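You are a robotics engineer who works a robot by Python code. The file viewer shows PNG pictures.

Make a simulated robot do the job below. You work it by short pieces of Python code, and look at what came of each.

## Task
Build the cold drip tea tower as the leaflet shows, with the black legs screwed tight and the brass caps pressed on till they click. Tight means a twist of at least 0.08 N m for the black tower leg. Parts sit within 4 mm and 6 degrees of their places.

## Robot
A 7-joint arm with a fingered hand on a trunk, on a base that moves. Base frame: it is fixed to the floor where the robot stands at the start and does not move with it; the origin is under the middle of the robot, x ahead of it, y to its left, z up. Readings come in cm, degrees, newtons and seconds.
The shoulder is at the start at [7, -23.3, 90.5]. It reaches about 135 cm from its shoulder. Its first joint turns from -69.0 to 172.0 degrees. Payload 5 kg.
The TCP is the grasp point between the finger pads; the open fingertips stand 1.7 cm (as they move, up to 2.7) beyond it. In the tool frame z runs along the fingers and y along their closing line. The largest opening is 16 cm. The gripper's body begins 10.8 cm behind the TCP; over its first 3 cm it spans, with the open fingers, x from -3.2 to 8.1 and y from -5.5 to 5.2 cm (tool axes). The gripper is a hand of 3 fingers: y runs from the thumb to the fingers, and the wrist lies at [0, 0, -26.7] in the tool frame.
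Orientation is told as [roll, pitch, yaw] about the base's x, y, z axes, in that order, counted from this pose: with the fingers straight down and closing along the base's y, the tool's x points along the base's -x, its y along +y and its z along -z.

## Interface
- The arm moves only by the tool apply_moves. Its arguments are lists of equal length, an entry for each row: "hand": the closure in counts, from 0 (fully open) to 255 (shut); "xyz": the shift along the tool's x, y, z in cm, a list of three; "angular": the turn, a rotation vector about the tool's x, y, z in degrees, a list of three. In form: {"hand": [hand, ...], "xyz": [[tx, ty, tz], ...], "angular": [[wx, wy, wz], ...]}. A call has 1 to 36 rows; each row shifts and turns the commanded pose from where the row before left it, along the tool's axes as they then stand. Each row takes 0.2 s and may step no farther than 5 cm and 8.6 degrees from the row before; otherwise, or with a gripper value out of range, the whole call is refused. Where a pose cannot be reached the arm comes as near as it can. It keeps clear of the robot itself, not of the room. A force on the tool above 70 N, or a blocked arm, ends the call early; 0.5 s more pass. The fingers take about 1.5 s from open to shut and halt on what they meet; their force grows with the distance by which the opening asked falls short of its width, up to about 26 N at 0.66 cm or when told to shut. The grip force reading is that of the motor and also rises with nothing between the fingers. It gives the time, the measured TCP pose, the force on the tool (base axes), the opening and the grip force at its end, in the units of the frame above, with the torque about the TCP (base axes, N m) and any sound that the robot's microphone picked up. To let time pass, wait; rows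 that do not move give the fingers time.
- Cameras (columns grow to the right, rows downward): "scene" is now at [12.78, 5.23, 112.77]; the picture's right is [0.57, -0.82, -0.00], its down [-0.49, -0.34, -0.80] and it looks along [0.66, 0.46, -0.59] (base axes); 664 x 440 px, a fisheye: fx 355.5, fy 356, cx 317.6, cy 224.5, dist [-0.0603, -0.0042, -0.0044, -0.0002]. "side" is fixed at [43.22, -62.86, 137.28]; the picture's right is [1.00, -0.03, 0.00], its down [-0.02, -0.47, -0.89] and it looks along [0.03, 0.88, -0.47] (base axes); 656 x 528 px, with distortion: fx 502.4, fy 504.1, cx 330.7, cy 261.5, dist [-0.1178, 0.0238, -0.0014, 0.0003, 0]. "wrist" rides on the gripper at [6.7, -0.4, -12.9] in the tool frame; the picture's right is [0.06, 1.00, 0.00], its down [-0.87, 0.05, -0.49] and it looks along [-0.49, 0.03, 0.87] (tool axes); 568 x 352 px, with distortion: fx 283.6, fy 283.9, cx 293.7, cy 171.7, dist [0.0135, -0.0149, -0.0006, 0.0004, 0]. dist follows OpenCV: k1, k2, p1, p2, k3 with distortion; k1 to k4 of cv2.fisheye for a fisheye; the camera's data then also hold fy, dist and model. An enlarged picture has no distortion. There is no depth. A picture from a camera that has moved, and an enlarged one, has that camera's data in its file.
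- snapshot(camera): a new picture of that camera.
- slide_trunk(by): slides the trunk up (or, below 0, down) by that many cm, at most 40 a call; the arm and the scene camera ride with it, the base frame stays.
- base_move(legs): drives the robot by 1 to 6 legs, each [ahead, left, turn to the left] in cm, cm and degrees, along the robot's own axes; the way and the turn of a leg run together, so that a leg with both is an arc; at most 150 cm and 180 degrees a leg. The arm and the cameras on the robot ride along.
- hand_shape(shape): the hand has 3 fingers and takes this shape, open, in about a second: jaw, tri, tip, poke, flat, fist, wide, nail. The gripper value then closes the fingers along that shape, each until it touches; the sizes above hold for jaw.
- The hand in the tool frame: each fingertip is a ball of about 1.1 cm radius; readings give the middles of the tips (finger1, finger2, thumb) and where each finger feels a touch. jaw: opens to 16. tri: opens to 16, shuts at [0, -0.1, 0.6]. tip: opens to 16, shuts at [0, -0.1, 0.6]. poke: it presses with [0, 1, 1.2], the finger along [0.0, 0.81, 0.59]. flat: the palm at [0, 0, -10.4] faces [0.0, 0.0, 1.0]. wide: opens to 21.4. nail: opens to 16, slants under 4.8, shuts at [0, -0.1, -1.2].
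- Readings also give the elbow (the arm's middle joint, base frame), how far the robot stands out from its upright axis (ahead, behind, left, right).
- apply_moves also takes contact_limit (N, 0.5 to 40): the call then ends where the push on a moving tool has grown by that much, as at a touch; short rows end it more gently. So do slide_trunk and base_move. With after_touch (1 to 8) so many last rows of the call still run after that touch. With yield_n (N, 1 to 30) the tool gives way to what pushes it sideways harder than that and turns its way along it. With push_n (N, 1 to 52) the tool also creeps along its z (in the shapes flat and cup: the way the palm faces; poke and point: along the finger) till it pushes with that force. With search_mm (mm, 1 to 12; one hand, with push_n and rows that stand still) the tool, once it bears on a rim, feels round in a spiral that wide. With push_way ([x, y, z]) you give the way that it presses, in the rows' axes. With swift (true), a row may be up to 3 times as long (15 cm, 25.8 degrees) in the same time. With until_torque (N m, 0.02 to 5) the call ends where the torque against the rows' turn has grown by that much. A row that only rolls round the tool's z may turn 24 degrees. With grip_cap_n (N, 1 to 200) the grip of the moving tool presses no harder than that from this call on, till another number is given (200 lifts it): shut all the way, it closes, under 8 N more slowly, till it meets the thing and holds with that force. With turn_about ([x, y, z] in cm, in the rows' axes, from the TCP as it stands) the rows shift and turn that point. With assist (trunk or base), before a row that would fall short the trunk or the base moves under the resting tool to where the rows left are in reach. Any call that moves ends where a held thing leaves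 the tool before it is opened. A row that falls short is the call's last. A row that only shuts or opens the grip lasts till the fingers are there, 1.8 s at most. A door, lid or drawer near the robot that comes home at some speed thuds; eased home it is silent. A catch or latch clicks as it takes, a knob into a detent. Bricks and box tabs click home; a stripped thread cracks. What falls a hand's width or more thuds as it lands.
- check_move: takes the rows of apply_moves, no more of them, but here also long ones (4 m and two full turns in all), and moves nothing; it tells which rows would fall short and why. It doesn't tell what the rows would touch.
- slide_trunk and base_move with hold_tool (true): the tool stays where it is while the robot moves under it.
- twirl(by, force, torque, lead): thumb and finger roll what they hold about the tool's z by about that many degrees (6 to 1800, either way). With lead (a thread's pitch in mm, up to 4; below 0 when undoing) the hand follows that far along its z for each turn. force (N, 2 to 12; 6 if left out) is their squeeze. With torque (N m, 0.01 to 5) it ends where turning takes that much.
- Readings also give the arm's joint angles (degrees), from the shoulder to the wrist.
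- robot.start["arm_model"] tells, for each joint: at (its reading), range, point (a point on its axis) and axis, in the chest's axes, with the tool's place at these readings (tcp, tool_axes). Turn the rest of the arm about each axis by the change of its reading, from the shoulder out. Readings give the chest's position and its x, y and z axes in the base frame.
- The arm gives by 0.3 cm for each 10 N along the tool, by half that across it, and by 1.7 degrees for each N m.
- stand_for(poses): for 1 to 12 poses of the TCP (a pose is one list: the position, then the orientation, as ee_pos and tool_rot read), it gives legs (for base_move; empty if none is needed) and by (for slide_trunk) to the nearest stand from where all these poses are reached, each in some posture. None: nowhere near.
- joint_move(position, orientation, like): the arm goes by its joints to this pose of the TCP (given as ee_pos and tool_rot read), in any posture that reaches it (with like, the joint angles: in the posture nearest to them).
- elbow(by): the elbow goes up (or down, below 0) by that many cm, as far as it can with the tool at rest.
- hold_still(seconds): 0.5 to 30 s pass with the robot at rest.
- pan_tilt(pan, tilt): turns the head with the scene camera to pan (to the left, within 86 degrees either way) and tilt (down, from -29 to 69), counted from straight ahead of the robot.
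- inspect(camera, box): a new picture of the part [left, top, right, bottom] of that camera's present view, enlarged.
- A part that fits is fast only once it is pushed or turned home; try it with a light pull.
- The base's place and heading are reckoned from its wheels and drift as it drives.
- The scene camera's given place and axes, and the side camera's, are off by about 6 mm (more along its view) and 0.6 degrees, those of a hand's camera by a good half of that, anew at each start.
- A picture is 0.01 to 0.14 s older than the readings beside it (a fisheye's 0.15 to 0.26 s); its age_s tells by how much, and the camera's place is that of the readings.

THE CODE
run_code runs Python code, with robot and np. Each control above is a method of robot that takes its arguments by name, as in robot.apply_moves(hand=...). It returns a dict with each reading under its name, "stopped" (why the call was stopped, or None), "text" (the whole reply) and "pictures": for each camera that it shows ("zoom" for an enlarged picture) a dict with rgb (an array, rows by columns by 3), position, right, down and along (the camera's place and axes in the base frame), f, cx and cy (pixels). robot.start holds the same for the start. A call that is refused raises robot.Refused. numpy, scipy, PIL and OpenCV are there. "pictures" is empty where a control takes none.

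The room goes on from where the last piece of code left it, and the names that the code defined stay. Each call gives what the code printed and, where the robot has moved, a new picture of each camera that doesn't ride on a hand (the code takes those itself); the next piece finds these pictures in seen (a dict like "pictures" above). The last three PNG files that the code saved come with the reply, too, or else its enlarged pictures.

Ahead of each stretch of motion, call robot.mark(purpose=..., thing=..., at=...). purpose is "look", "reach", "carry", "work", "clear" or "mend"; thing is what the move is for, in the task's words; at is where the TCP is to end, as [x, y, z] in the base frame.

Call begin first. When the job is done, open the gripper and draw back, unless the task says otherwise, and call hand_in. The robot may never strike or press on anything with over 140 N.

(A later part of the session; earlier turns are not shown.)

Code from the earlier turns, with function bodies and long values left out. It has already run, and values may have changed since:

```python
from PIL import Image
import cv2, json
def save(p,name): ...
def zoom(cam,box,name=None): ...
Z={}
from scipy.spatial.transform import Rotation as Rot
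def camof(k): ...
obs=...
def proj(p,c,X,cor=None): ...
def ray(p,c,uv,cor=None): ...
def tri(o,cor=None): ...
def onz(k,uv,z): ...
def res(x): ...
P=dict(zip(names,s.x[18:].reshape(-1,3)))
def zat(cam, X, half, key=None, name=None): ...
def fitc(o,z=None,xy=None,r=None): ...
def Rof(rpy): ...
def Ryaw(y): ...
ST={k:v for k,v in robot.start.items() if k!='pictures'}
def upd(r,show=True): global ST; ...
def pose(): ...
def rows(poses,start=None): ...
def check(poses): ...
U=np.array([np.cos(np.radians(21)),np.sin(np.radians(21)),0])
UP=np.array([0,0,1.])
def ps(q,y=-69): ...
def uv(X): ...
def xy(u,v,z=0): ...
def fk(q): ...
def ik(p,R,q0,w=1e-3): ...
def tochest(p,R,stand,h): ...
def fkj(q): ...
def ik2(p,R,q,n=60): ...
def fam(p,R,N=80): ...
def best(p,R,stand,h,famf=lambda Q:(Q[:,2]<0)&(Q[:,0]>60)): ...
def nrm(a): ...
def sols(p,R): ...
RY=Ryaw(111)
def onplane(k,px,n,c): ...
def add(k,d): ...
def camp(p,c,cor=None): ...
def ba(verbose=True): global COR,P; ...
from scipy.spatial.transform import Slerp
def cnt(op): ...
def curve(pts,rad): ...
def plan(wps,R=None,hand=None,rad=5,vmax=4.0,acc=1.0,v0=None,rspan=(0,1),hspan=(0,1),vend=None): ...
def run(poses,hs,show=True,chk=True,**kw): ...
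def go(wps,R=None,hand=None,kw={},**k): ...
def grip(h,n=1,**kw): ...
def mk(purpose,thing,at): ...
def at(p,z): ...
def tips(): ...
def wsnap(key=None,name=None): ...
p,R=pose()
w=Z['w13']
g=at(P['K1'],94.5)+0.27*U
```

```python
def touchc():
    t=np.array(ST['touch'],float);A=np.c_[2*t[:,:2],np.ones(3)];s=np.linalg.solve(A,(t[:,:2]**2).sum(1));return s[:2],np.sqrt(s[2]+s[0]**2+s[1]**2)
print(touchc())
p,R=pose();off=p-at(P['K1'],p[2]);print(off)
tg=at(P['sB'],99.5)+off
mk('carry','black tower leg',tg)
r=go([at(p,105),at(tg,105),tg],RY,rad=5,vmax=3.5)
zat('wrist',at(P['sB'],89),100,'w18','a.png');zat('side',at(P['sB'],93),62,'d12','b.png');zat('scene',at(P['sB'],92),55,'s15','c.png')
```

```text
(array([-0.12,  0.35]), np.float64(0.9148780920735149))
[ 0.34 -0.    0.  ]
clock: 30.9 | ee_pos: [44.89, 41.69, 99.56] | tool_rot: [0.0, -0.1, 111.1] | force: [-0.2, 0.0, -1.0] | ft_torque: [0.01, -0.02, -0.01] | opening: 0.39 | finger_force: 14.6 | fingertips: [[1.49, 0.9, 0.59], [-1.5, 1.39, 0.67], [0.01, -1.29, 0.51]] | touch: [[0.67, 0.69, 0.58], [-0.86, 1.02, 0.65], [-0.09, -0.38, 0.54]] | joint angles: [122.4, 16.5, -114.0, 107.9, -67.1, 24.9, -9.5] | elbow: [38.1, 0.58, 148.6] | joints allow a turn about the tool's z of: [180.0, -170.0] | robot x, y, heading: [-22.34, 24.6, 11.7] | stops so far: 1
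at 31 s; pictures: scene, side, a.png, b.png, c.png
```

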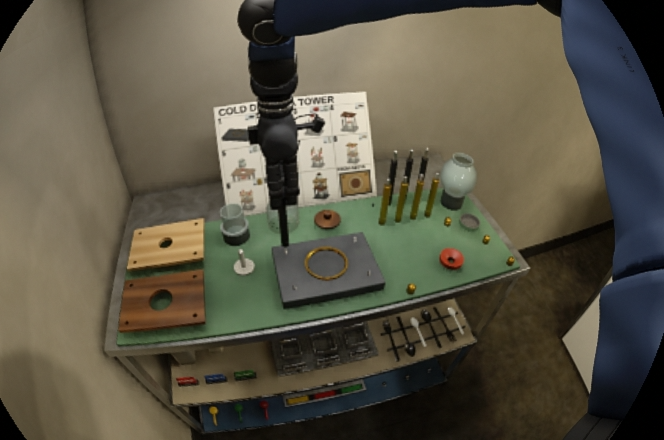

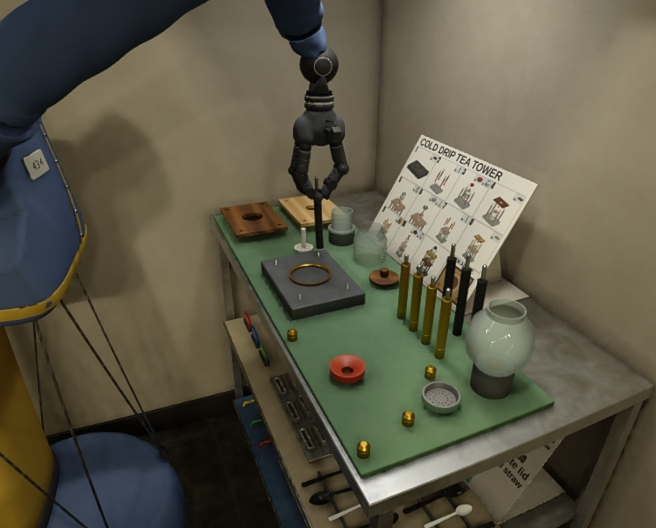

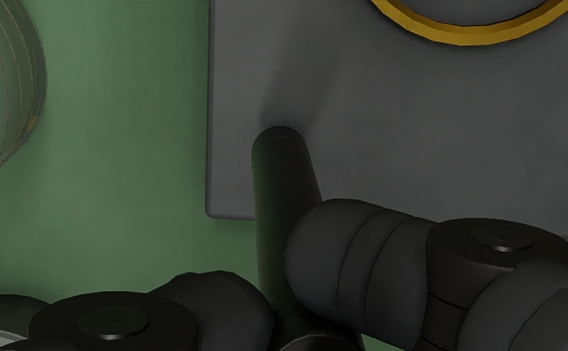

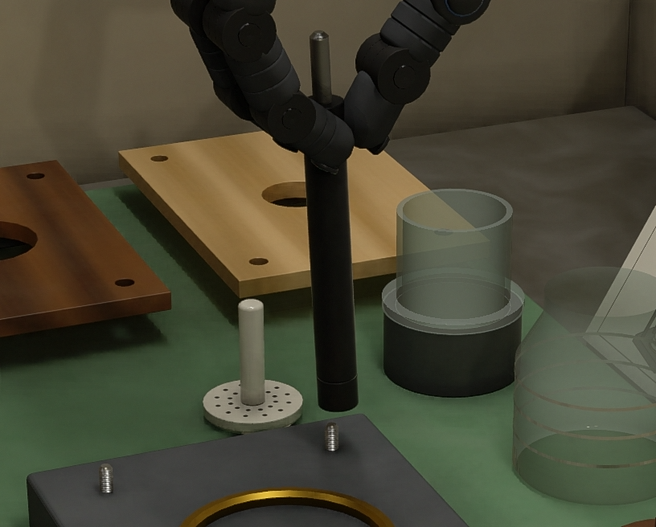

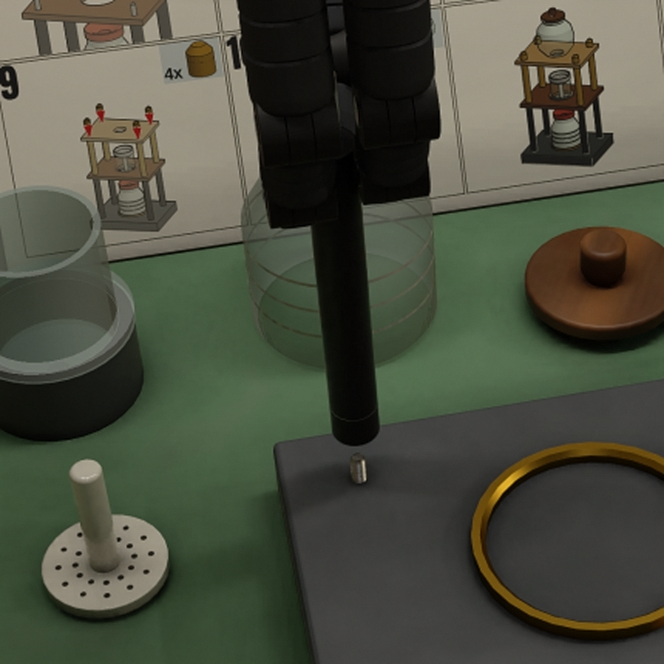

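```python
from scipy.ndimage import map_coordinates, gaussian_filter
from scipy.optimize import minimize
def samp(img,px): return np.stack([map_coordinates(img[...,c],[px[...,1],px[...,0]],order=1,mode='nearest') for c in range(3)],-1)
def rodfit(views,c0,z0,z1,r=0.9,rng_=1.2,draw=None):
    planes=[];ims=[]
    for k in views:
        p=Z[k];cam=camof(k);o,_=camp(p,cam);img=gaussian_filter(np.sqrt(p['rgb'].astype(float)),(.7,.7,0))
        n=nrm(np.cross(at(c0,z0)-o,UP));zs=np.linspace(z0,z1,40);ts=np.arange(-rng_-r-.2,rng_+r+.2,.01)
        X=np.array([at(c0,z) for z in zs])[:,None]+ts[None,:,None]*n
        G=np.linalg.norm(np.gradient(samp(img,proj(p,cam,X)),axis=1),axis=-1);G=np.sqrt(G)
        cand=np.arange(-rng_,rng_,.015);f=np.linspace(0,1,40);bs=(-1,0,0)
        for a in cand:
            t=a+(cand[:,None]-a)*f;sc=0
            for e in(-r,r): sc=sc+G[np.arange(40),np.clip(np.round((t+e-ts[0])/.01).astype(int),0,len(ts)-1)].sum(1)
            j=sc.argmax()
            if sc[j]>bs[0]: bs=(sc[j],a,cand[j])
        A,B=at(c0,z0)+bs[1]*n,at(c0,z1)+bs[2]*n;N=nrm(np.cross(A-o,B-o));planes.append((N,N@o))
        im=p['rgb'].astype(np.uint8).copy()
        for e in(-r,r): cv2.line(im,*[tuple(np.round(proj(p,cam,Q+e*n)).astype(int)) for Q in(A,B)],(255,0,255),1)
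        ims.append(im)
    def pt(z): return np.r_[np.linalg.lstsq(np.array([N[:2] for N,d in planes]),np.array([d-N[2]*z for N,d in planes]),rcond=None)[0],z]
    if draw:
        H=max(i.shape[0] for i in ims);Image.fromarray(np.concatenate([np.pad(i,((0,H-i.shape[0]),(0,0),(0,0))) for i in ims],1)).save(draw)
    A,B=pt(z0),pt(z1);return A,nrm(B-A)
A,ax=rodfit(['d12','s15'],P['sB'],86.6,96,draw='a.png');print(A,A-P['sB'],np.degrees(ax[:2]))
print(proj(Z['d12'],'side',P['sB']),proj(Z['s15'],'scene',P['sB']))
p,R=pose();print('leg at pads, tool frame',R.T@(A+ax*(p[2]-.6-A[2])-p),touchc())
```

```text
[44.9  41.69 86.6 ] [0.25 0.06 1.26] [-2.46 -0.41]
[332.14 425.28] [357.82 458.77]
leg at pads, tool frame [-0.1   0.52  0.61] (array([-0.17,  0.49]), np.float64(0.8692663138005712))
at 31 s; pictures: a.png
```

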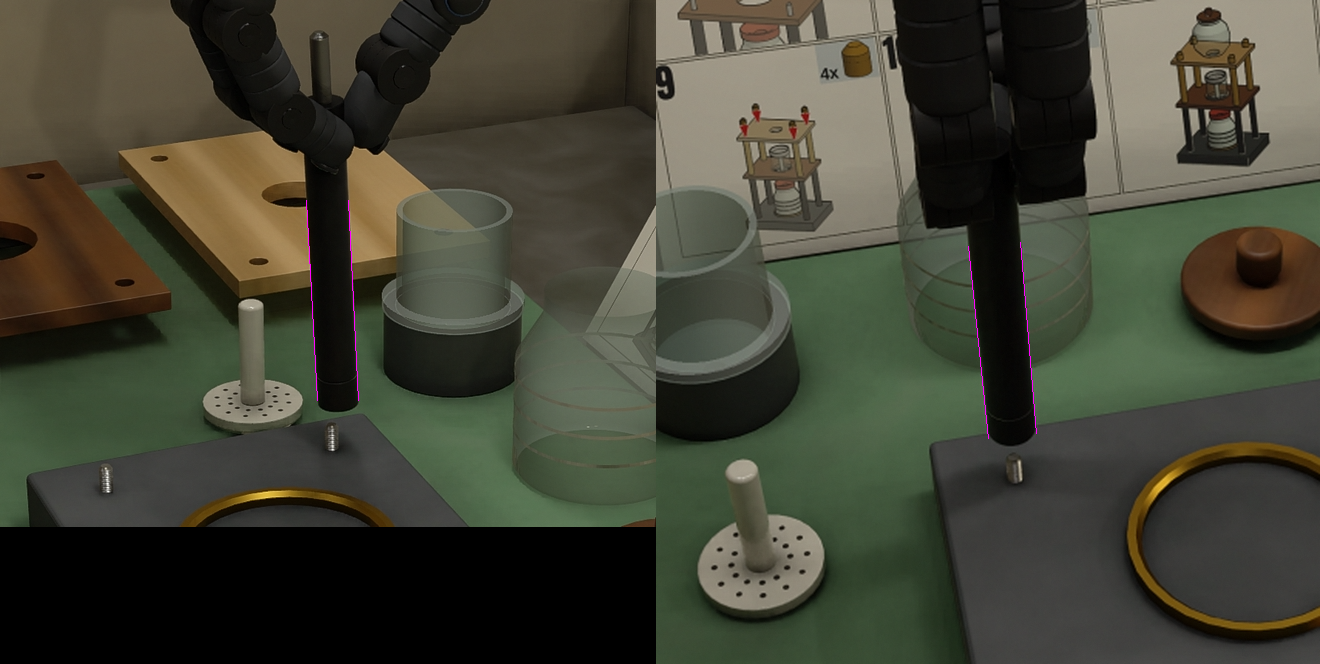

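```python
def align(A,ax,target):
    # TCP pose that makes the held axis (through A) vertical and puts A at target
    p,R=pose();c=np.cross(ax,UP);dR=Rot.from_rotvec(c/max(np.linalg.norm(c),1e-9)*np.arcsin(np.linalg.norm(c))).as_matrix()
    return np.asarray(target)+dR@(p-A),dR@R
p,R=pose();foot=A+ax*(p[2]-13.18-A[2])
q,Q=align(foot,ax,at(P['sB'],85.8))
mk('carry','black tower leg',q-[0,0,.8])
p,R=pose();Rs=Slerp([0,1],Rot.from_matrix([R,Q]))([.5,1]).as_matrix()
poses=[((p+q)/2,Rs[0]),(q,Q)]+[(q-[0,0,.15*i],Q) for i in range(1,12)]
r=run(poses,[255]*len(poses),contact_limit=3)
print('foot z',pose()[0][2]-13.18)
zat('side',at(P['sB'],90),55,'d12','b.png');zat('scene',at(P['sB'],90),55,'s15','c.png')
A,ax=rodfit(['d12','s15'],P['sB'],85.6,95);print(A-P['sB'],np.degrees(ax[:2]))
```

```text
clock: 33.0 | ee_pos: [45.22, 41.67, 98.47] | tool_rot: [2.2, -0.8, 111.2] | force: [0.4, 0.5, -0.7] | ft_torque: [0.0, 0.0, -0.03] | opening: 0.42 | finger_force: 13.7 | fingertips: [[1.49, 0.9, 0.59], [-1.5, 1.39, 0.67], [0.01, -1.29, 0.51]] | touch: [[0.74, 0.76, 0.61], [-0.82, 1.0, 0.55], [-0.09, -0.33, 0.58]] | joint angles: [121.1, 16.4, -114.3, 106.2, -67.2, 26.5, -10.9] | elbow: [38.67, 0.86, 147.5] | joints allow a turn about the tool's z of: [180.0, -170.0] | robot x, y, heading: [-22.33, 24.6, 11.7] | stops so far: 1 | stopped in row 8: the force on the tool changed by as much as was asked; the commanded pose now lies on the row's line, as far along as the tool got
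foot z 85.28999999999999
[-0.13  0.26  0.26] [ 0.63 -1.16]
at 33 s; pictures: scene, side, b.png, c.png
```

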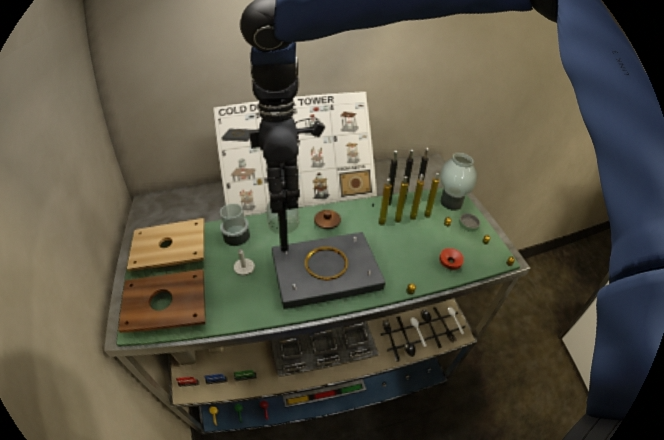

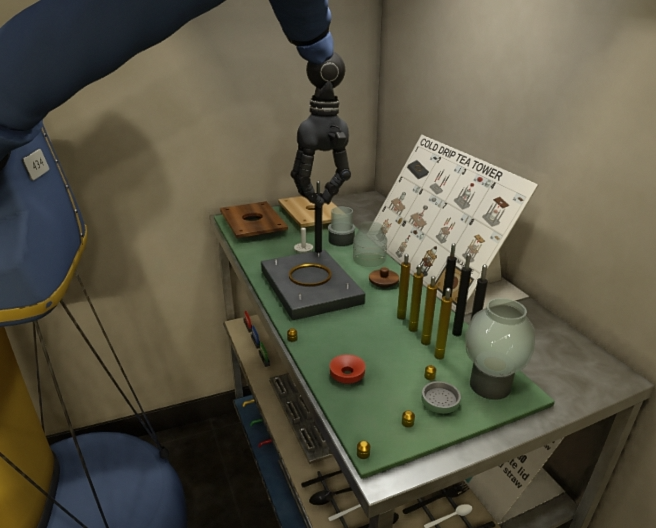

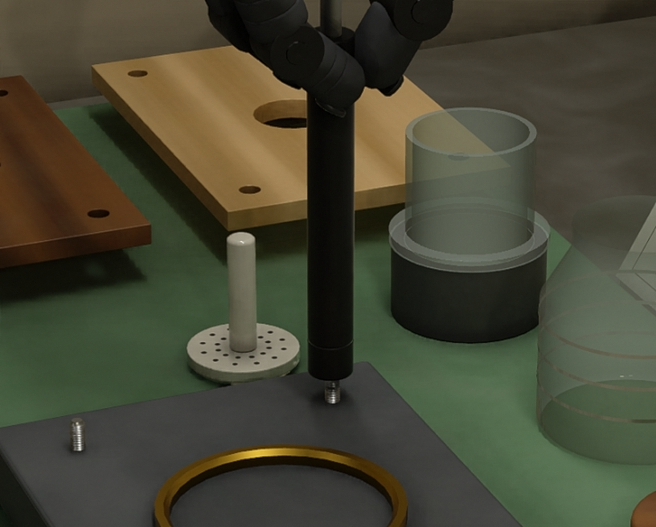

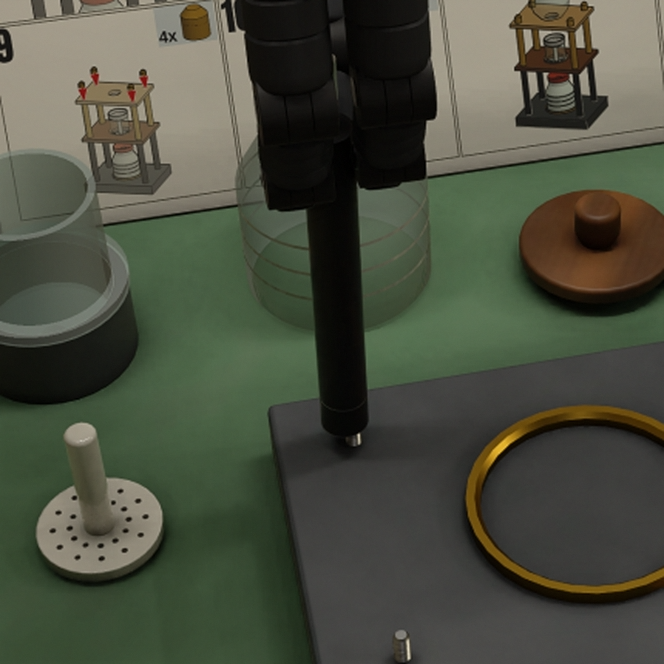

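```python
p,R=pose();foot=A+ax*(p[2]-13.18-A[2])
q=p+at(P['sB'],85.55)-foot
mk('carry','black tower leg',q)
r=run([(p+[0,0,.2],R),(q,R)],[255]*2,grip_cap_n=22)
def rodlook(c,z0,z1,r=0.9,draw=None,half=55):
    zat('side',at(c,(z0+z1)/2-1),half,'dR');zat('scene',at(c,(z0+z1)/2-1),half,'sR')
    A,ax=rodfit(['dR','sR'],c,z0,z1,r=r,draw=draw);print('rod offset',(A-c)[:2],'tilt',np.degrees(ax[:2]));return A,ax
A,ax=rodlook(P['sB'],85.7,95,draw='a.png')
```

```text
clock: 33.7 | ee_pos: [45.26, 41.44, 98.83] | tool_rot: [2.1, -0.9, 111.2] | force: [-0.2, 0.3, -1.5] | ft_torque: [-0.01, 0.01, -0.02] | opening: 0.42 | finger_force: 22.2 | fingertips: [[1.52, 0.83, 0.46], [-1.5, 1.39, 0.67], [0.0, -1.16, 0.37]] | touch: [[0.81, 0.62, 0.51], [-0.95, 1.0, 0.62], [-0.08, -0.37, 0.49]] | joint angles: [121.3, 16.6, -114.3, 106.3, -67.3, 26.6, -11.2] | elbow: [38.71, 0.44, 147.55] | joints allow a turn about the tool's z of: [180.0, -170.0] | robot x, y, heading: [-22.33, 24.6, 11.7] | stops so far: 1
rod offset [0.34 0.06] tilt [-1.38 -0.94]
at 34 s; pictures: scene, side, a.png
```

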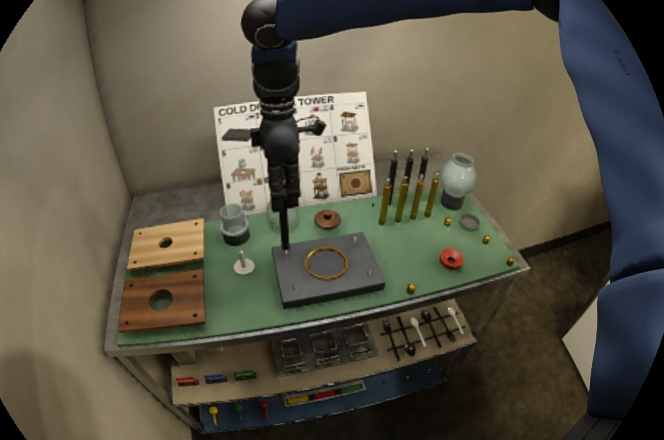

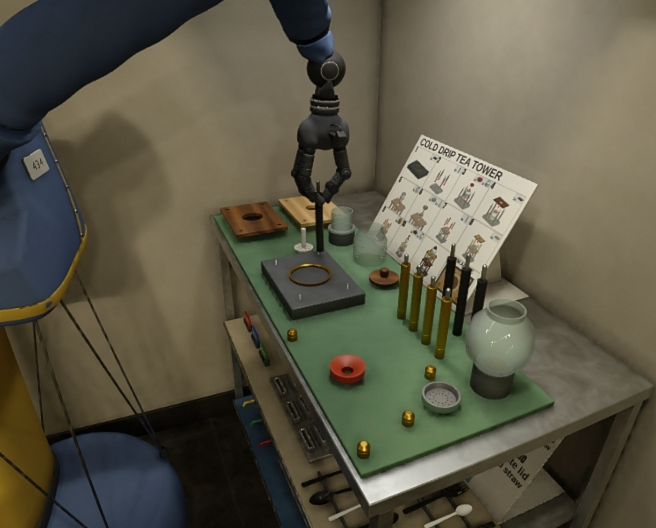

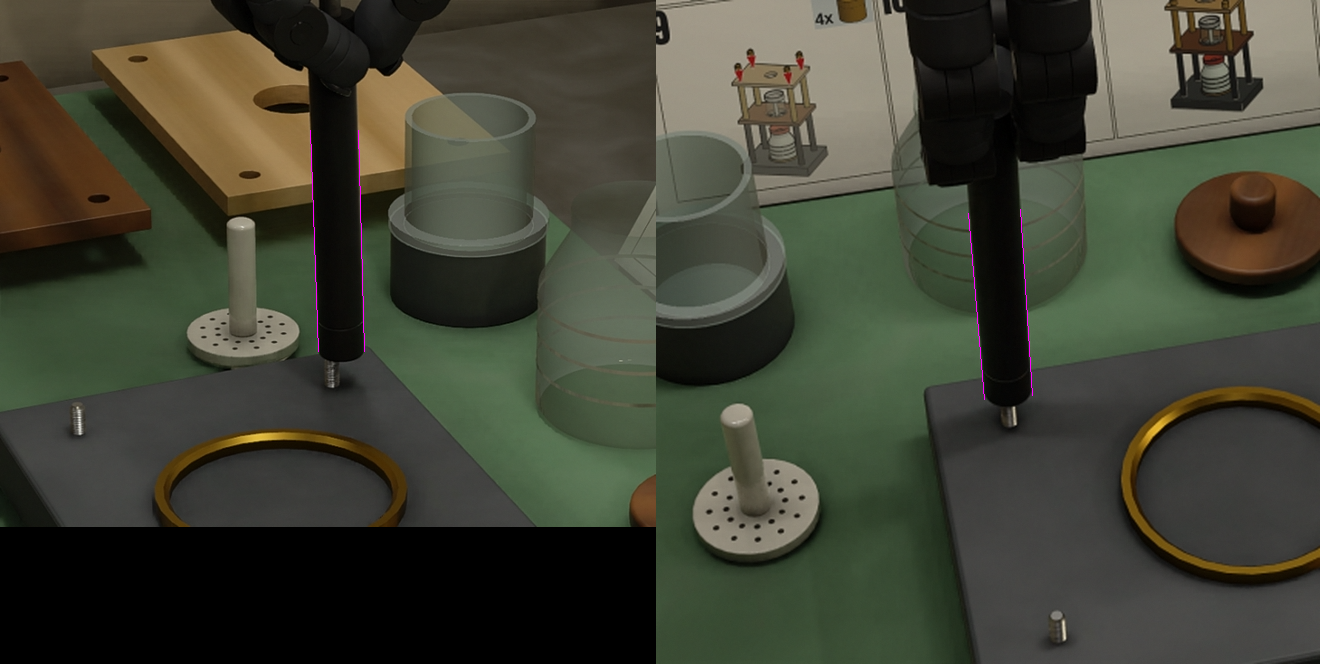

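```python
p,R=pose();q=p+at(P['sB']-A,0)
mk('carry','black tower leg',q-[0,0,.8])
poses=[(q,R),(q,R)]+[(q-[0,0,.12*i],R) for i in range(1,14)]
r=run(poses,[255]*len(poses),contact_limit=3)
print('foot z',pose()[0][2]-13.18)
A,ax=rodlook(P['sB'],85.6,95,draw='a.png')
```

```text
clock: 35.7 | ee_pos: [44.99, 41.43, 98.53] | tool_rot: [2.3, -0.8, 111.1] | force: [0.7, -0.1, -0.5] | ft_torque: [0.0, 0.01, -0.01] | opening: 0.34 | finger_force: 21.7 | fingertips: [[1.45, 0.83, 0.59], [-1.5, 1.39, 0.67], [0.0, -1.16, 0.37]] | touch: [[0.85, 0.71, 0.63], [-0.95, 1.01, 0.58], [-0.09, -0.36, 0.53]] | joint angles: [121.1, 16.8, -114.1, 106.8, -67.3, 26.3, -10.8] | elbow: [38.52, 0.45, 147.36] | joints allow a turn about the tool's z of: [180.0, -170.0] | robot x, y, heading: [-22.33, 24.6, 11.7] | stops so far: 1 | stopped in row 7: the force on the tool changed by as much as was asked; the commanded pose now lies on the row's line, as far along as the tool got
foot z 85.35
rod offset [ 0.08 -0.09] tilt [-1.46 -0.95]
at 36 s; pictures: scene, side, a.png
```

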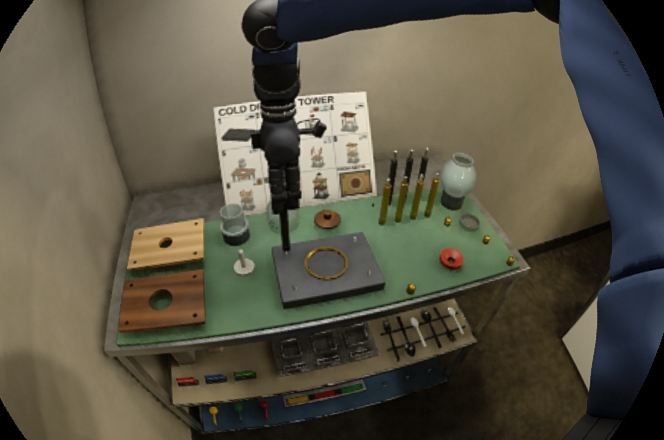

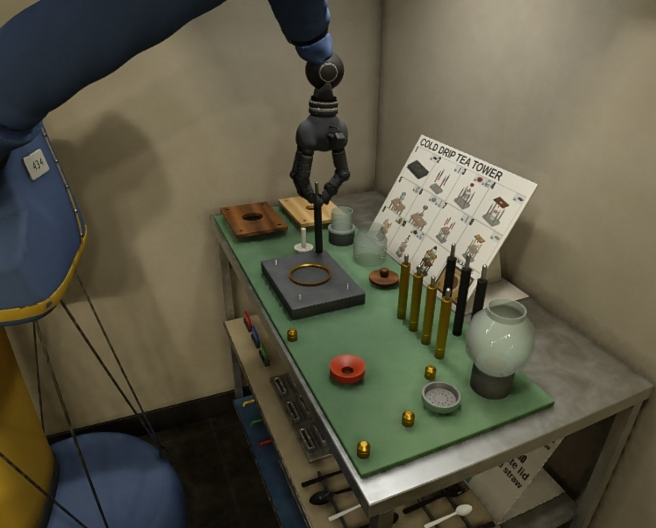

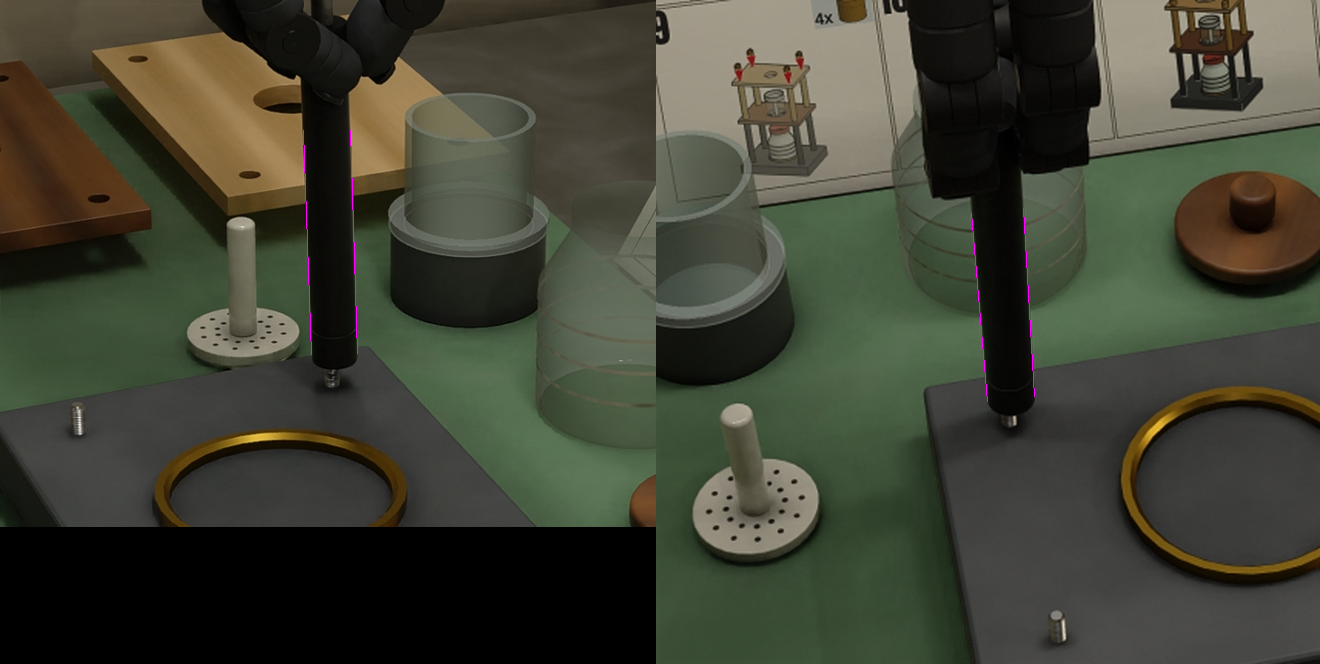

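```python
mk('work','black tower leg',pose()[0]-[0,0,.6])
r=grip(255,4,push_n=6,search_mm=3)
print('foot z',pose()[0][2]-13.18)
A,ax=rodlook(P['sB'],85.6,94.5,draw='a.png')
```

```text
clock: 41.2 | ee_pos: [45.0, 41.68, 97.66] | tool_rot: [2.8, -0.5, 111.2] | force: [-0.6, 1.4, 2.5] | mean force: [0.44, 0.4, 1.95] | ft_torque: [-0.02, -0.04, -0.02] | opening: 0.32 | finger_force: 22.2 | fingertips: [[1.57, 0.69, 0.64], [-1.5, 1.39, 0.67], [-0.01, -1.34, 0.45]] | touch: [[0.84, 0.57, 0.62], [-0.93, 0.94, 0.64], [-0.14, -0.35, 0.51]] | joint angles: [120.1, 16.1, -114.1, 105.9, -67.8, 26.2, -11.1] | elbow: [39.06, 1.13, 146.77] | joints allow a turn about the tool's z of: [180.0, -170.0] | the tool went since the first touch: [0.16, 0.3, -0.85] | robot x, y, heading: [-22.34, 24.6, 11.7] | stops so far: 1 | stopped in row 4: it sank and bears again, or is held from two sides; the commanded pose is now the measured one
foot z 84.47999999999999
rod offset [-0.13  0.01] tilt [-0.1  -0.03]
at 41 s; pictures: scene, side, a.png
```

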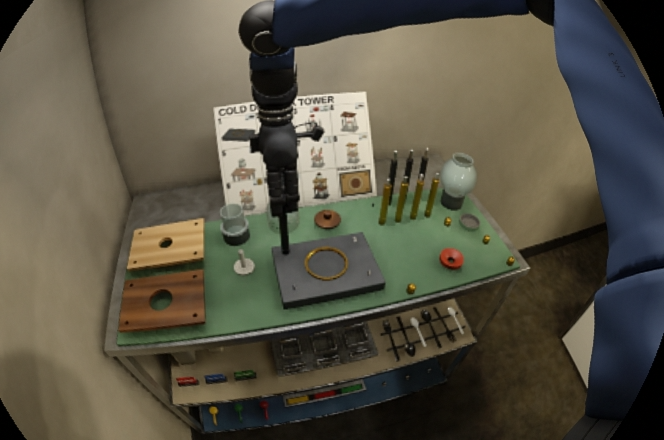

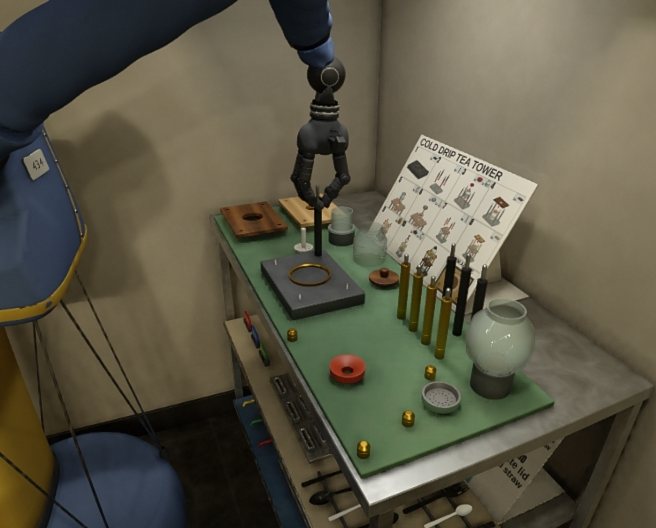

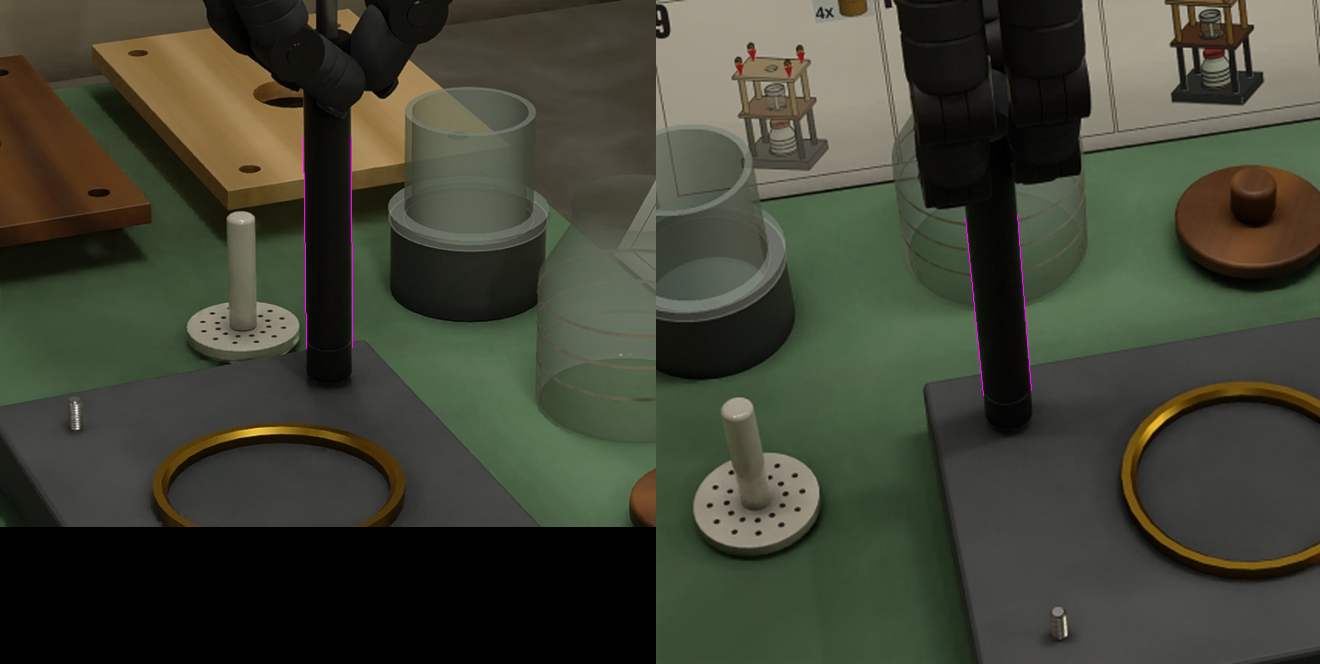

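```python
q=at(A,97.6)+0.15*U
mk('work','black tower leg',q)
p,R=pose();Rs=Slerp([0,1],Rot.from_matrix([R,RY]))([.5,1]).as_matrix()
r=run([(p,R),((p+q)/2,Rs[0]),(q,RY)],[cnt(2.2)]*3)
r=upd(robot.twirl(by=720,force=8,torque=0.11,lead=1.0))
A,ax=rodlook(A,85.6,94.5,draw='a.png')
```

```text
clock: 43.1 | ee_pos: [44.93, 41.74, 97.61] | tool_rot: [-0.2, 0.0, 111.1] | force: [0.2, -0.4, 0.6] | ft_torque: [0.01, 0.02, 0.01] | opening: 2.27 | finger_force: 0.1 | fingertips: [[1.5, 2.19, 0.51], [-1.53, 2.11, 0.52], [0.05, -2.21, 0.48]] | joint angles: [120.5, 16.4, -113.8, 108.2, -67.3, 22.8, -9.0] | elbow: [39.18, 0.92, 146.94] | joints allow a turn about the tool's z of: [180.0, -170.0] | robot x, y, heading: [-22.33, 24.6, 11.7] | stops so far: 1
clock: 92.7 | ee_pos: [44.62, 41.56, 97.16] | tool_rot: [0.2, -0.1, 110.1] | force: [-0.5, -0.1, -0.5] | mean force: [-0.38, -0.08, 0.07] | ft_torque: [-0.03, 0.01, 0.0] | opening: 1.66 | finger_force: 0.0 | fingertips: [[1.51, 1.8, 0.67], [-1.58, 1.88, 0.6], [0.0, -2.03, 0.48]] | joint angles: [110.2, 19.2, -100.6, 107.0, -80.9, 17.0, -10.9] | elbow: [42.79, -0.89, 138.63] | robot x, y, heading: [-22.33, 24.6, 11.7] | stops so far: 1 | fingers rolled: 720.0 | strokes: 6
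rod offset [-0.01  0.01] tilt [0. 0.]
at 93 s; pictures: scene, side, a.png
```

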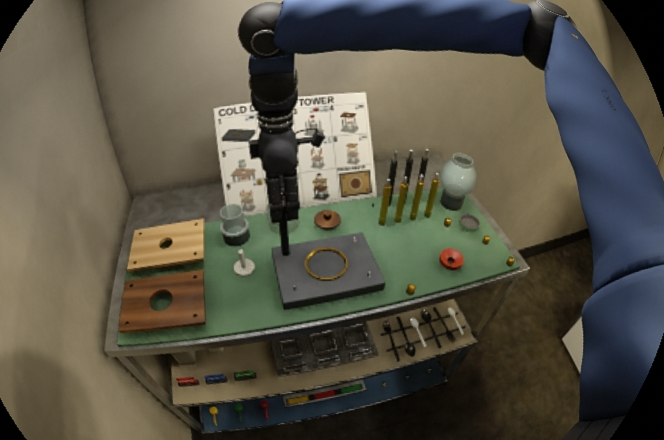

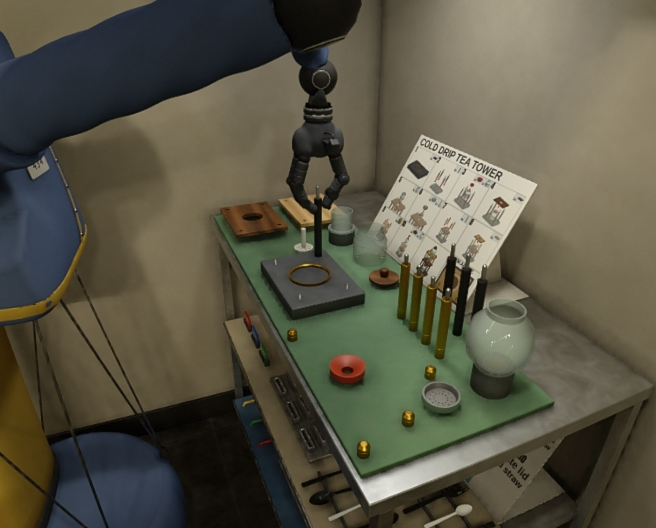

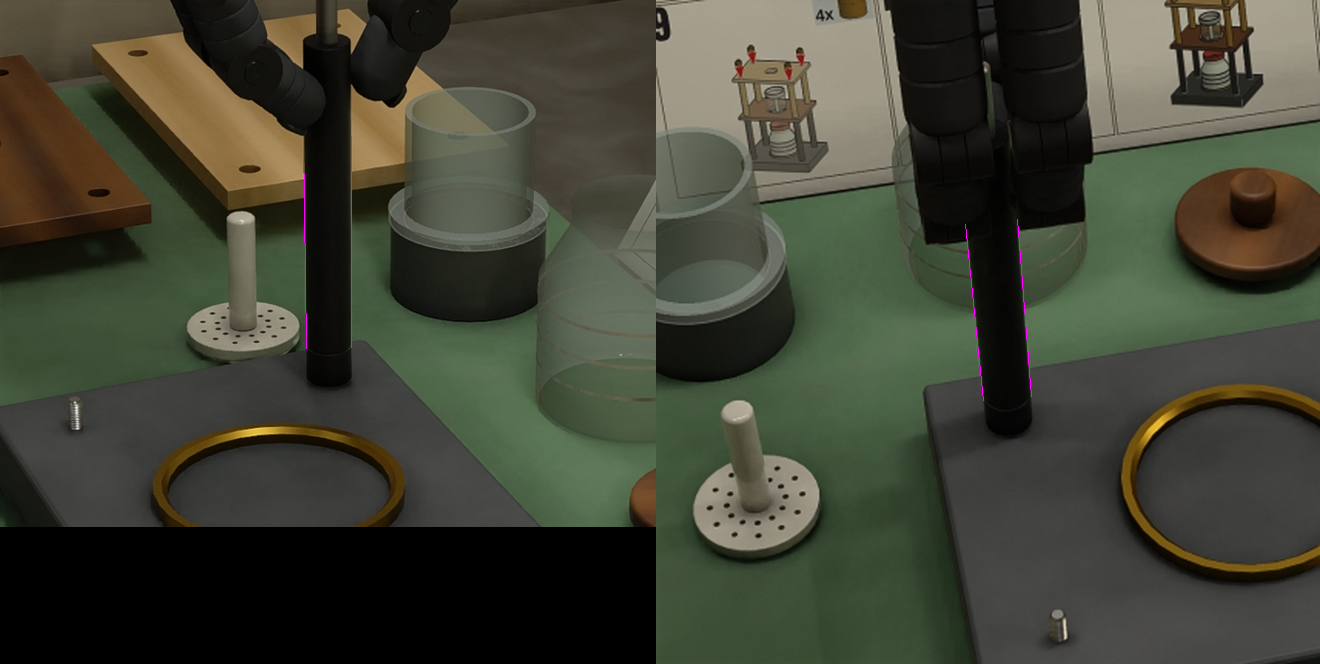

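```python
print(r['text'])
def circ(p,cam,c,r_,im,col=(255,0,255),a0=0,a1=360,n=24):
    a=np.radians(np.linspace(a0,a1,n));X=np.asarray(c)+r_*np.c_[np.cos(a),np.sin(a),0*a]
    for u,v in proj(p,cam,X): cv2.circle(im,(int(round(u)),int(round(v))),0,col,-1)
def crop(p,cam,X,h=60,k=4,im=None):
    im=p['rgb'] if im is None else im;u,v=proj(p,cam,X)
    M=np.array([[k,0,k*(h-u)],[0,k,k*(h-v)]],float);return cv2.warpAffine(im.astype(np.uint8),M,(2*h*k,2*h*k),flags=cv2.INTER_CUBIC)
def footlook(c,z,r_=0.9):
    out=[]
    for cam in('side','scene'):
        p=zat(cam,at(c,z),55);im=np.clip(p['rgb']*1.8,0,255).astype(np.uint8).copy();circ(p,cam,at(c,z),r_,im);out.append(crop(p,cam,at(c,z),45,5,im))
    Image.fromarray(np.concatenate(out,1)).save('a.png')
footlook(A,84.12)
```

```text
clock: 92.7
ee_pos: [44.62, 41.56, 97.16]
tool_rot: [0.2, -0.1, 110.1]
force: [-0.5, -0.1, -0.5]
mean force: [-0.38, -0.08, 0.07]
ft_torque: [-0.03, 0.01, 0.0]
opening: 1.66
finger_force: 0.0
shape: tip
fingertips: [[1.51, 1.8, 0.67], [-1.58, 1.88, 0.6], [0.0, -2.03, 0.48]]
joint angles: [110.2, 19.2, -100.6, 107.0, -80.9, 17.0, -10.9]
elbow: [42.79, -0.89, 138.63]
trunk travel left (down, up): [-59.4, 34.6]
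robot x, y, heading: [-22.33, 24.6, 11.7]
stands out: [76.6, 28.0, 28.0, 46.4]
chest position: [-21.54, 24.39, 120.48]
chest axes: [[0.9787, 0.2053, -0.0048], [-0.2053, 0.9787, 0.0024], [0.0052, -0.0013, 1.0]]
head pan, tilt: [-4.0, 41.9]
stops so far: 1
fingers rolled: 720.0
strokes: 6
at 93 s; pictures: a.png
```

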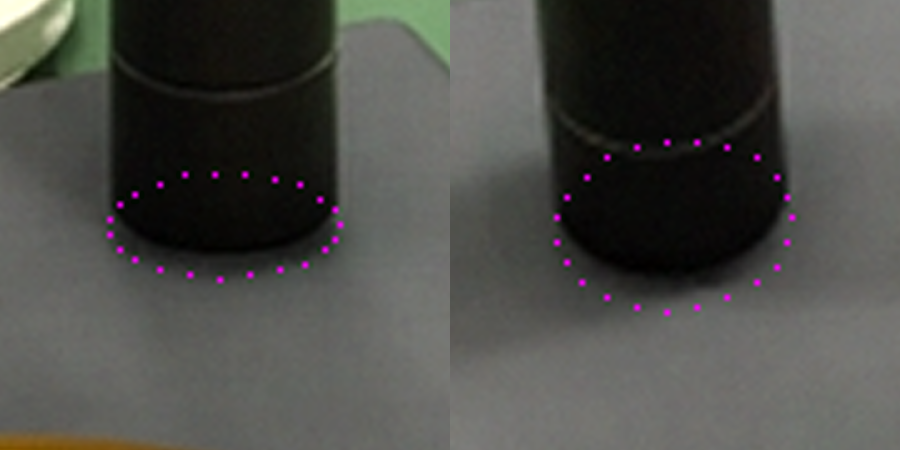

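```python
mk('work','black tower leg',pose()[0]-[0,0,.2])
r=upd(robot.twirl(by=1080,force=8,torque=0.11,lead=1.0))
A,ax=rodlook(A,85.6,94.5);footlook(A,84.12)
```

```text
clock: 163.7 | ee_pos: [44.36, 41.15, 96.95] | tool_rot: [0.0, 0.3, -3.1] | force: [-3.7, -2.1, 1.0] | mean force: [-2.99, -0.78, 0.55] | ft_torque: [-0.02, 0.04, 0.02] | opening: 1.27 | finger_force: 0.0 | fingertips: [[1.51, 0.43, 0.18], [-1.45, 1.83, 0.69], [0.06, -1.64, 0.39]] | touch: [[0.71, 0.51, 0.16], [-0.92, 1.0, 0.56], -] | joint angles: [108.4, 19.8, -98.4, 107.2, -82.9, 16.1, 102.1] | elbow: [42.85, -1.23, 136.97] | robot x, y, heading: [-22.34, 24.6, 11.7] | stops so far: 1 | fingers rolled: 584.0 | strokes: 10 | stopped: the twist at the wrist rose to the torque asked for
rod offset [0.   0.02] tilt [0.19 0.05]
at 164 s; pictures: scene, side, a.png
```

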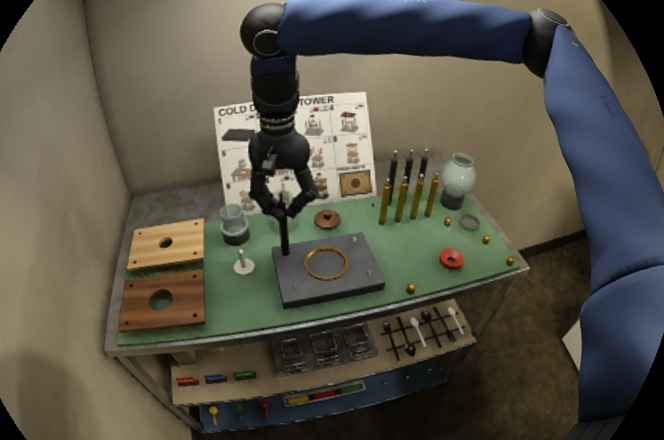

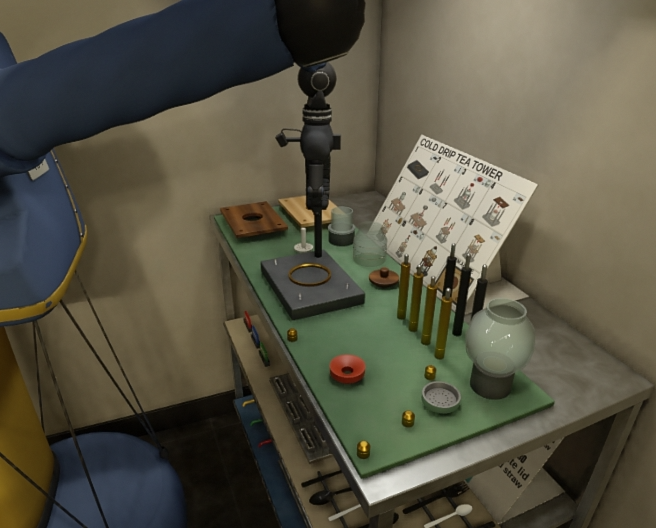

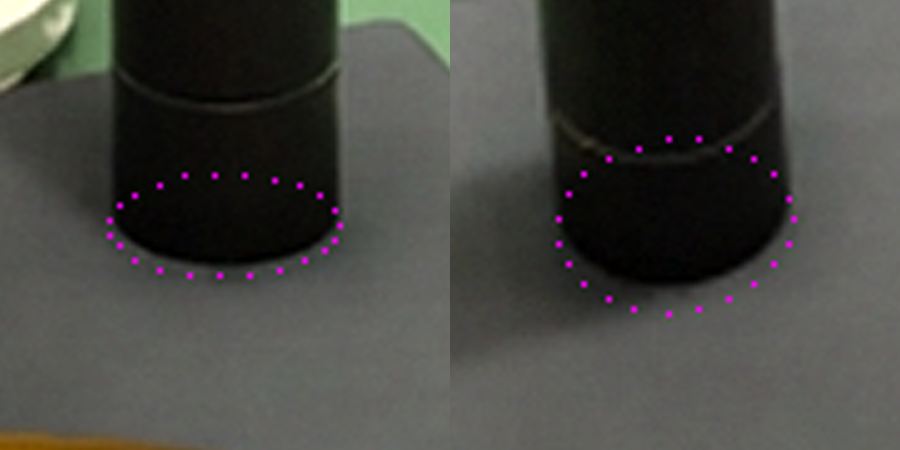

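```python
def Rz(a): return Rot.from_euler('z',a,degrees=True).as_matrix()
def about(c,angs,dz=None,start=None):
    p,R=start or pose();c=at(c,p[2])
    return [(c+Rz(a)@(p-c)+[0,0,0 if dz is None else dz[i]],Rz(a)@R) for i,a in enumerate(angs)]
def axtorque(c):
    p,_=pose();F=np.array(ST.get('mean force',ST['force']));return ST['ft_torque'][2]+np.cross(p-at(c,p[2]),F)[2]/100
LEG={'B':at(A,0)}
p,R=pose();Q=Ryaw(ST['tool_rot'][2]);q=at(A,p[2])-0.38*Q[:,1]
mk('work','black tower leg',q)
r=run([(q,Q)]*2,[cnt(2.2)]*2,show=False)
r=grip(255,2,grip_cap_n=14);print('t',axtorque(A),touchc())
r=run(about(A,-2.*np.arange(1,21)),[255]*20,until_torque=0.13);print('t',axtorque(A))
```

```text
clock: 166.5 | ee_pos: [44.57, 41.47, 96.85] | tool_rot: [0.0, -0.1, -3.2] | force: [0.4, -0.3, -0.1] | mean force: [0.09, -0.43, 0.21] | ft_torque: [-0.01, -0.05, -0.05] | opening: 0.66 | finger_force: 14.0 | fingertips: [[1.53, 1.11, 0.45], [-1.51, 0.9, 0.68], [-0.05, -1.57, 0.51]] | touch: [[0.83, 0.67, 0.51], [-0.86, 0.6, 0.6], [0.04, -0.66, 0.41]] | joint angles: [109.6, 19.4, -100.2, 107.3, -81.2, 16.3, 102.6] | elbow: [42.69, -1.13, 138.14] | joints allow a turn about the tool's z of: [70.0, -280.0] | robot x, y, heading: [-22.33, 24.6, 11.7] | stops so far: 1
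t -0.050144910969337625 (array([0.  , 0.26]), np.float64(0.9239933681043022))
clock: 170.8 | ee_pos: [44.49, 41.51, 96.88] | tool_rot: [-0.3, 0.3, -23.9] | force: [-1.0, -2.8, 0.3] | ft_torque: [-0.04, -0.03, 0.11] | opening: 0.51 | finger_force: 13.9 | fingertips: [[1.45, 0.85, 0.45], [-1.46, 0.98, 0.57], [-0.05, -1.57, 0.51]] | touch: [[0.82, 0.57, 0.44], [-0.83, 0.68, 0.6], [-0.15, -0.67, 0.36]] | joint angles: [118.6, 17.1, -111.8, 108.4, -69.3, 21.8, 125.7] | elbow: [39.58, 0.37, 145.13] | joints allow a turn about the tool's z of: [50.0, -310.0] | robot x, y, heading: [-22.34, 24.6, 11.7] | stops so far: 1 | stopped in row 12: the torque grew by the amount asked; the commanded pose is now the measured one
t 0.10858257199973553
at 171 s; pictures: scene, side
```

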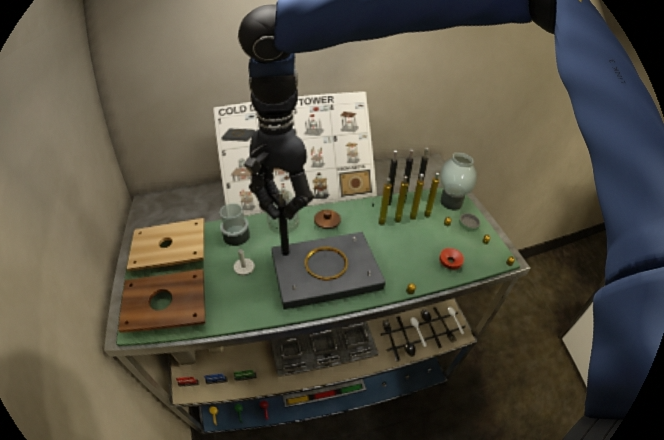

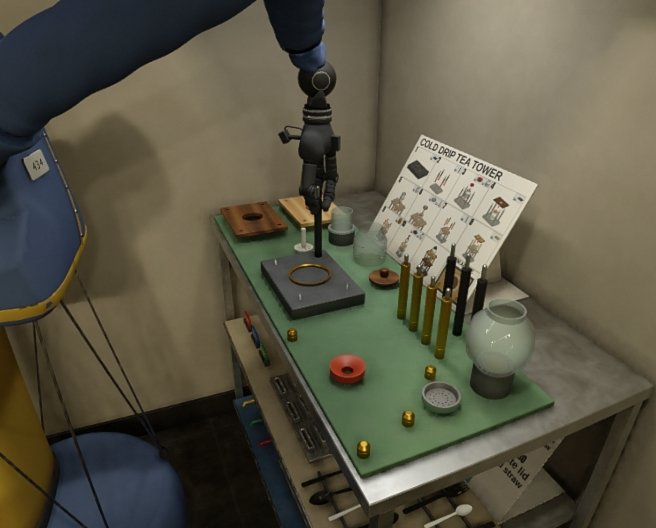

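```python
r=robot.snapshot(camera='wrist');print(r.keys())
def tq(c,n=5):
    t=[]
    for i in range(n): upd(robot.hold_still(seconds=0.5),False);t.append(axtorque(c))
    print(np.round(t,3),np.mean(t));return np.mean(t)
tq(A,4)
```

```text
dict_keys(['stopped', 'text', 'taken', 'pictures'])
[0.09 0.13 0.11 0.08] 0.10124790552009671
at 173 s; pictures: scene, side
```

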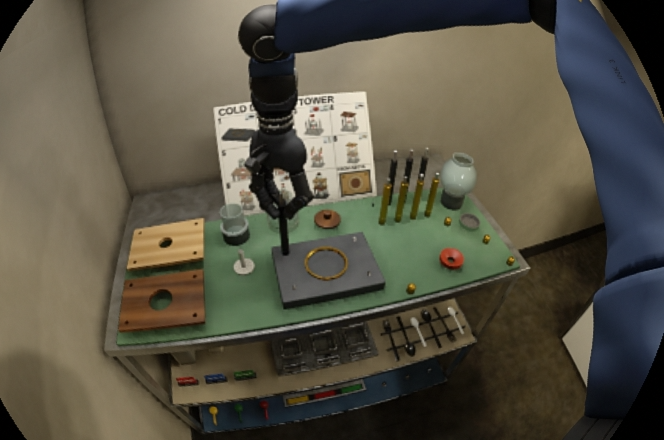

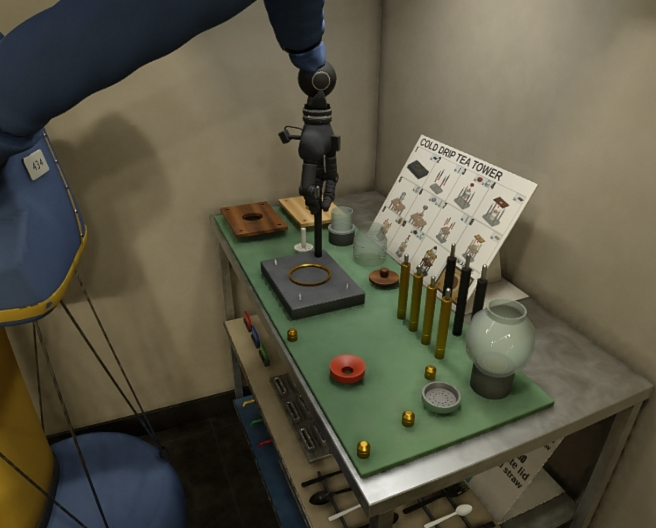

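```python
mk('work','black tower leg',pose()[0])
r=run(about(A,-2.*np.arange(1,5)),[255]*4);tq(A,3)
```

```text
clock: 173.9 | ee_pos: [44.44, 41.5, 96.85] | tool_rot: [-0.2, 0.2, -31.7] | force: [-2.0, 0.4, -0.2] | ft_torque: [-0.01, -0.04, 0.1] | opening: 0.5 | finger_force: 14.1 | fingertips: [[1.45, 0.85, 0.45], [-1.51, 1.12, 0.59], [-0.05, -1.57, 0.51]] | touch: [[0.84, 0.57, 0.57], [-0.75, 0.68, 0.61], [-0.15, -0.73, 0.41]] | joint angles: [117.9, 17.4, -110.9, 108.4, -70.3, 21.4, 133.3] | elbow: [39.99, 0.19, 144.87] | joints allow a turn about the tool's z of: [40.0, -320.0] | robot x, y, heading: [-22.34, 24.6, 11.7] | stops so far: 1
[0.08 0.11 0.09] 0.09061072469900582
at 175 s; pictures: scene, side
```

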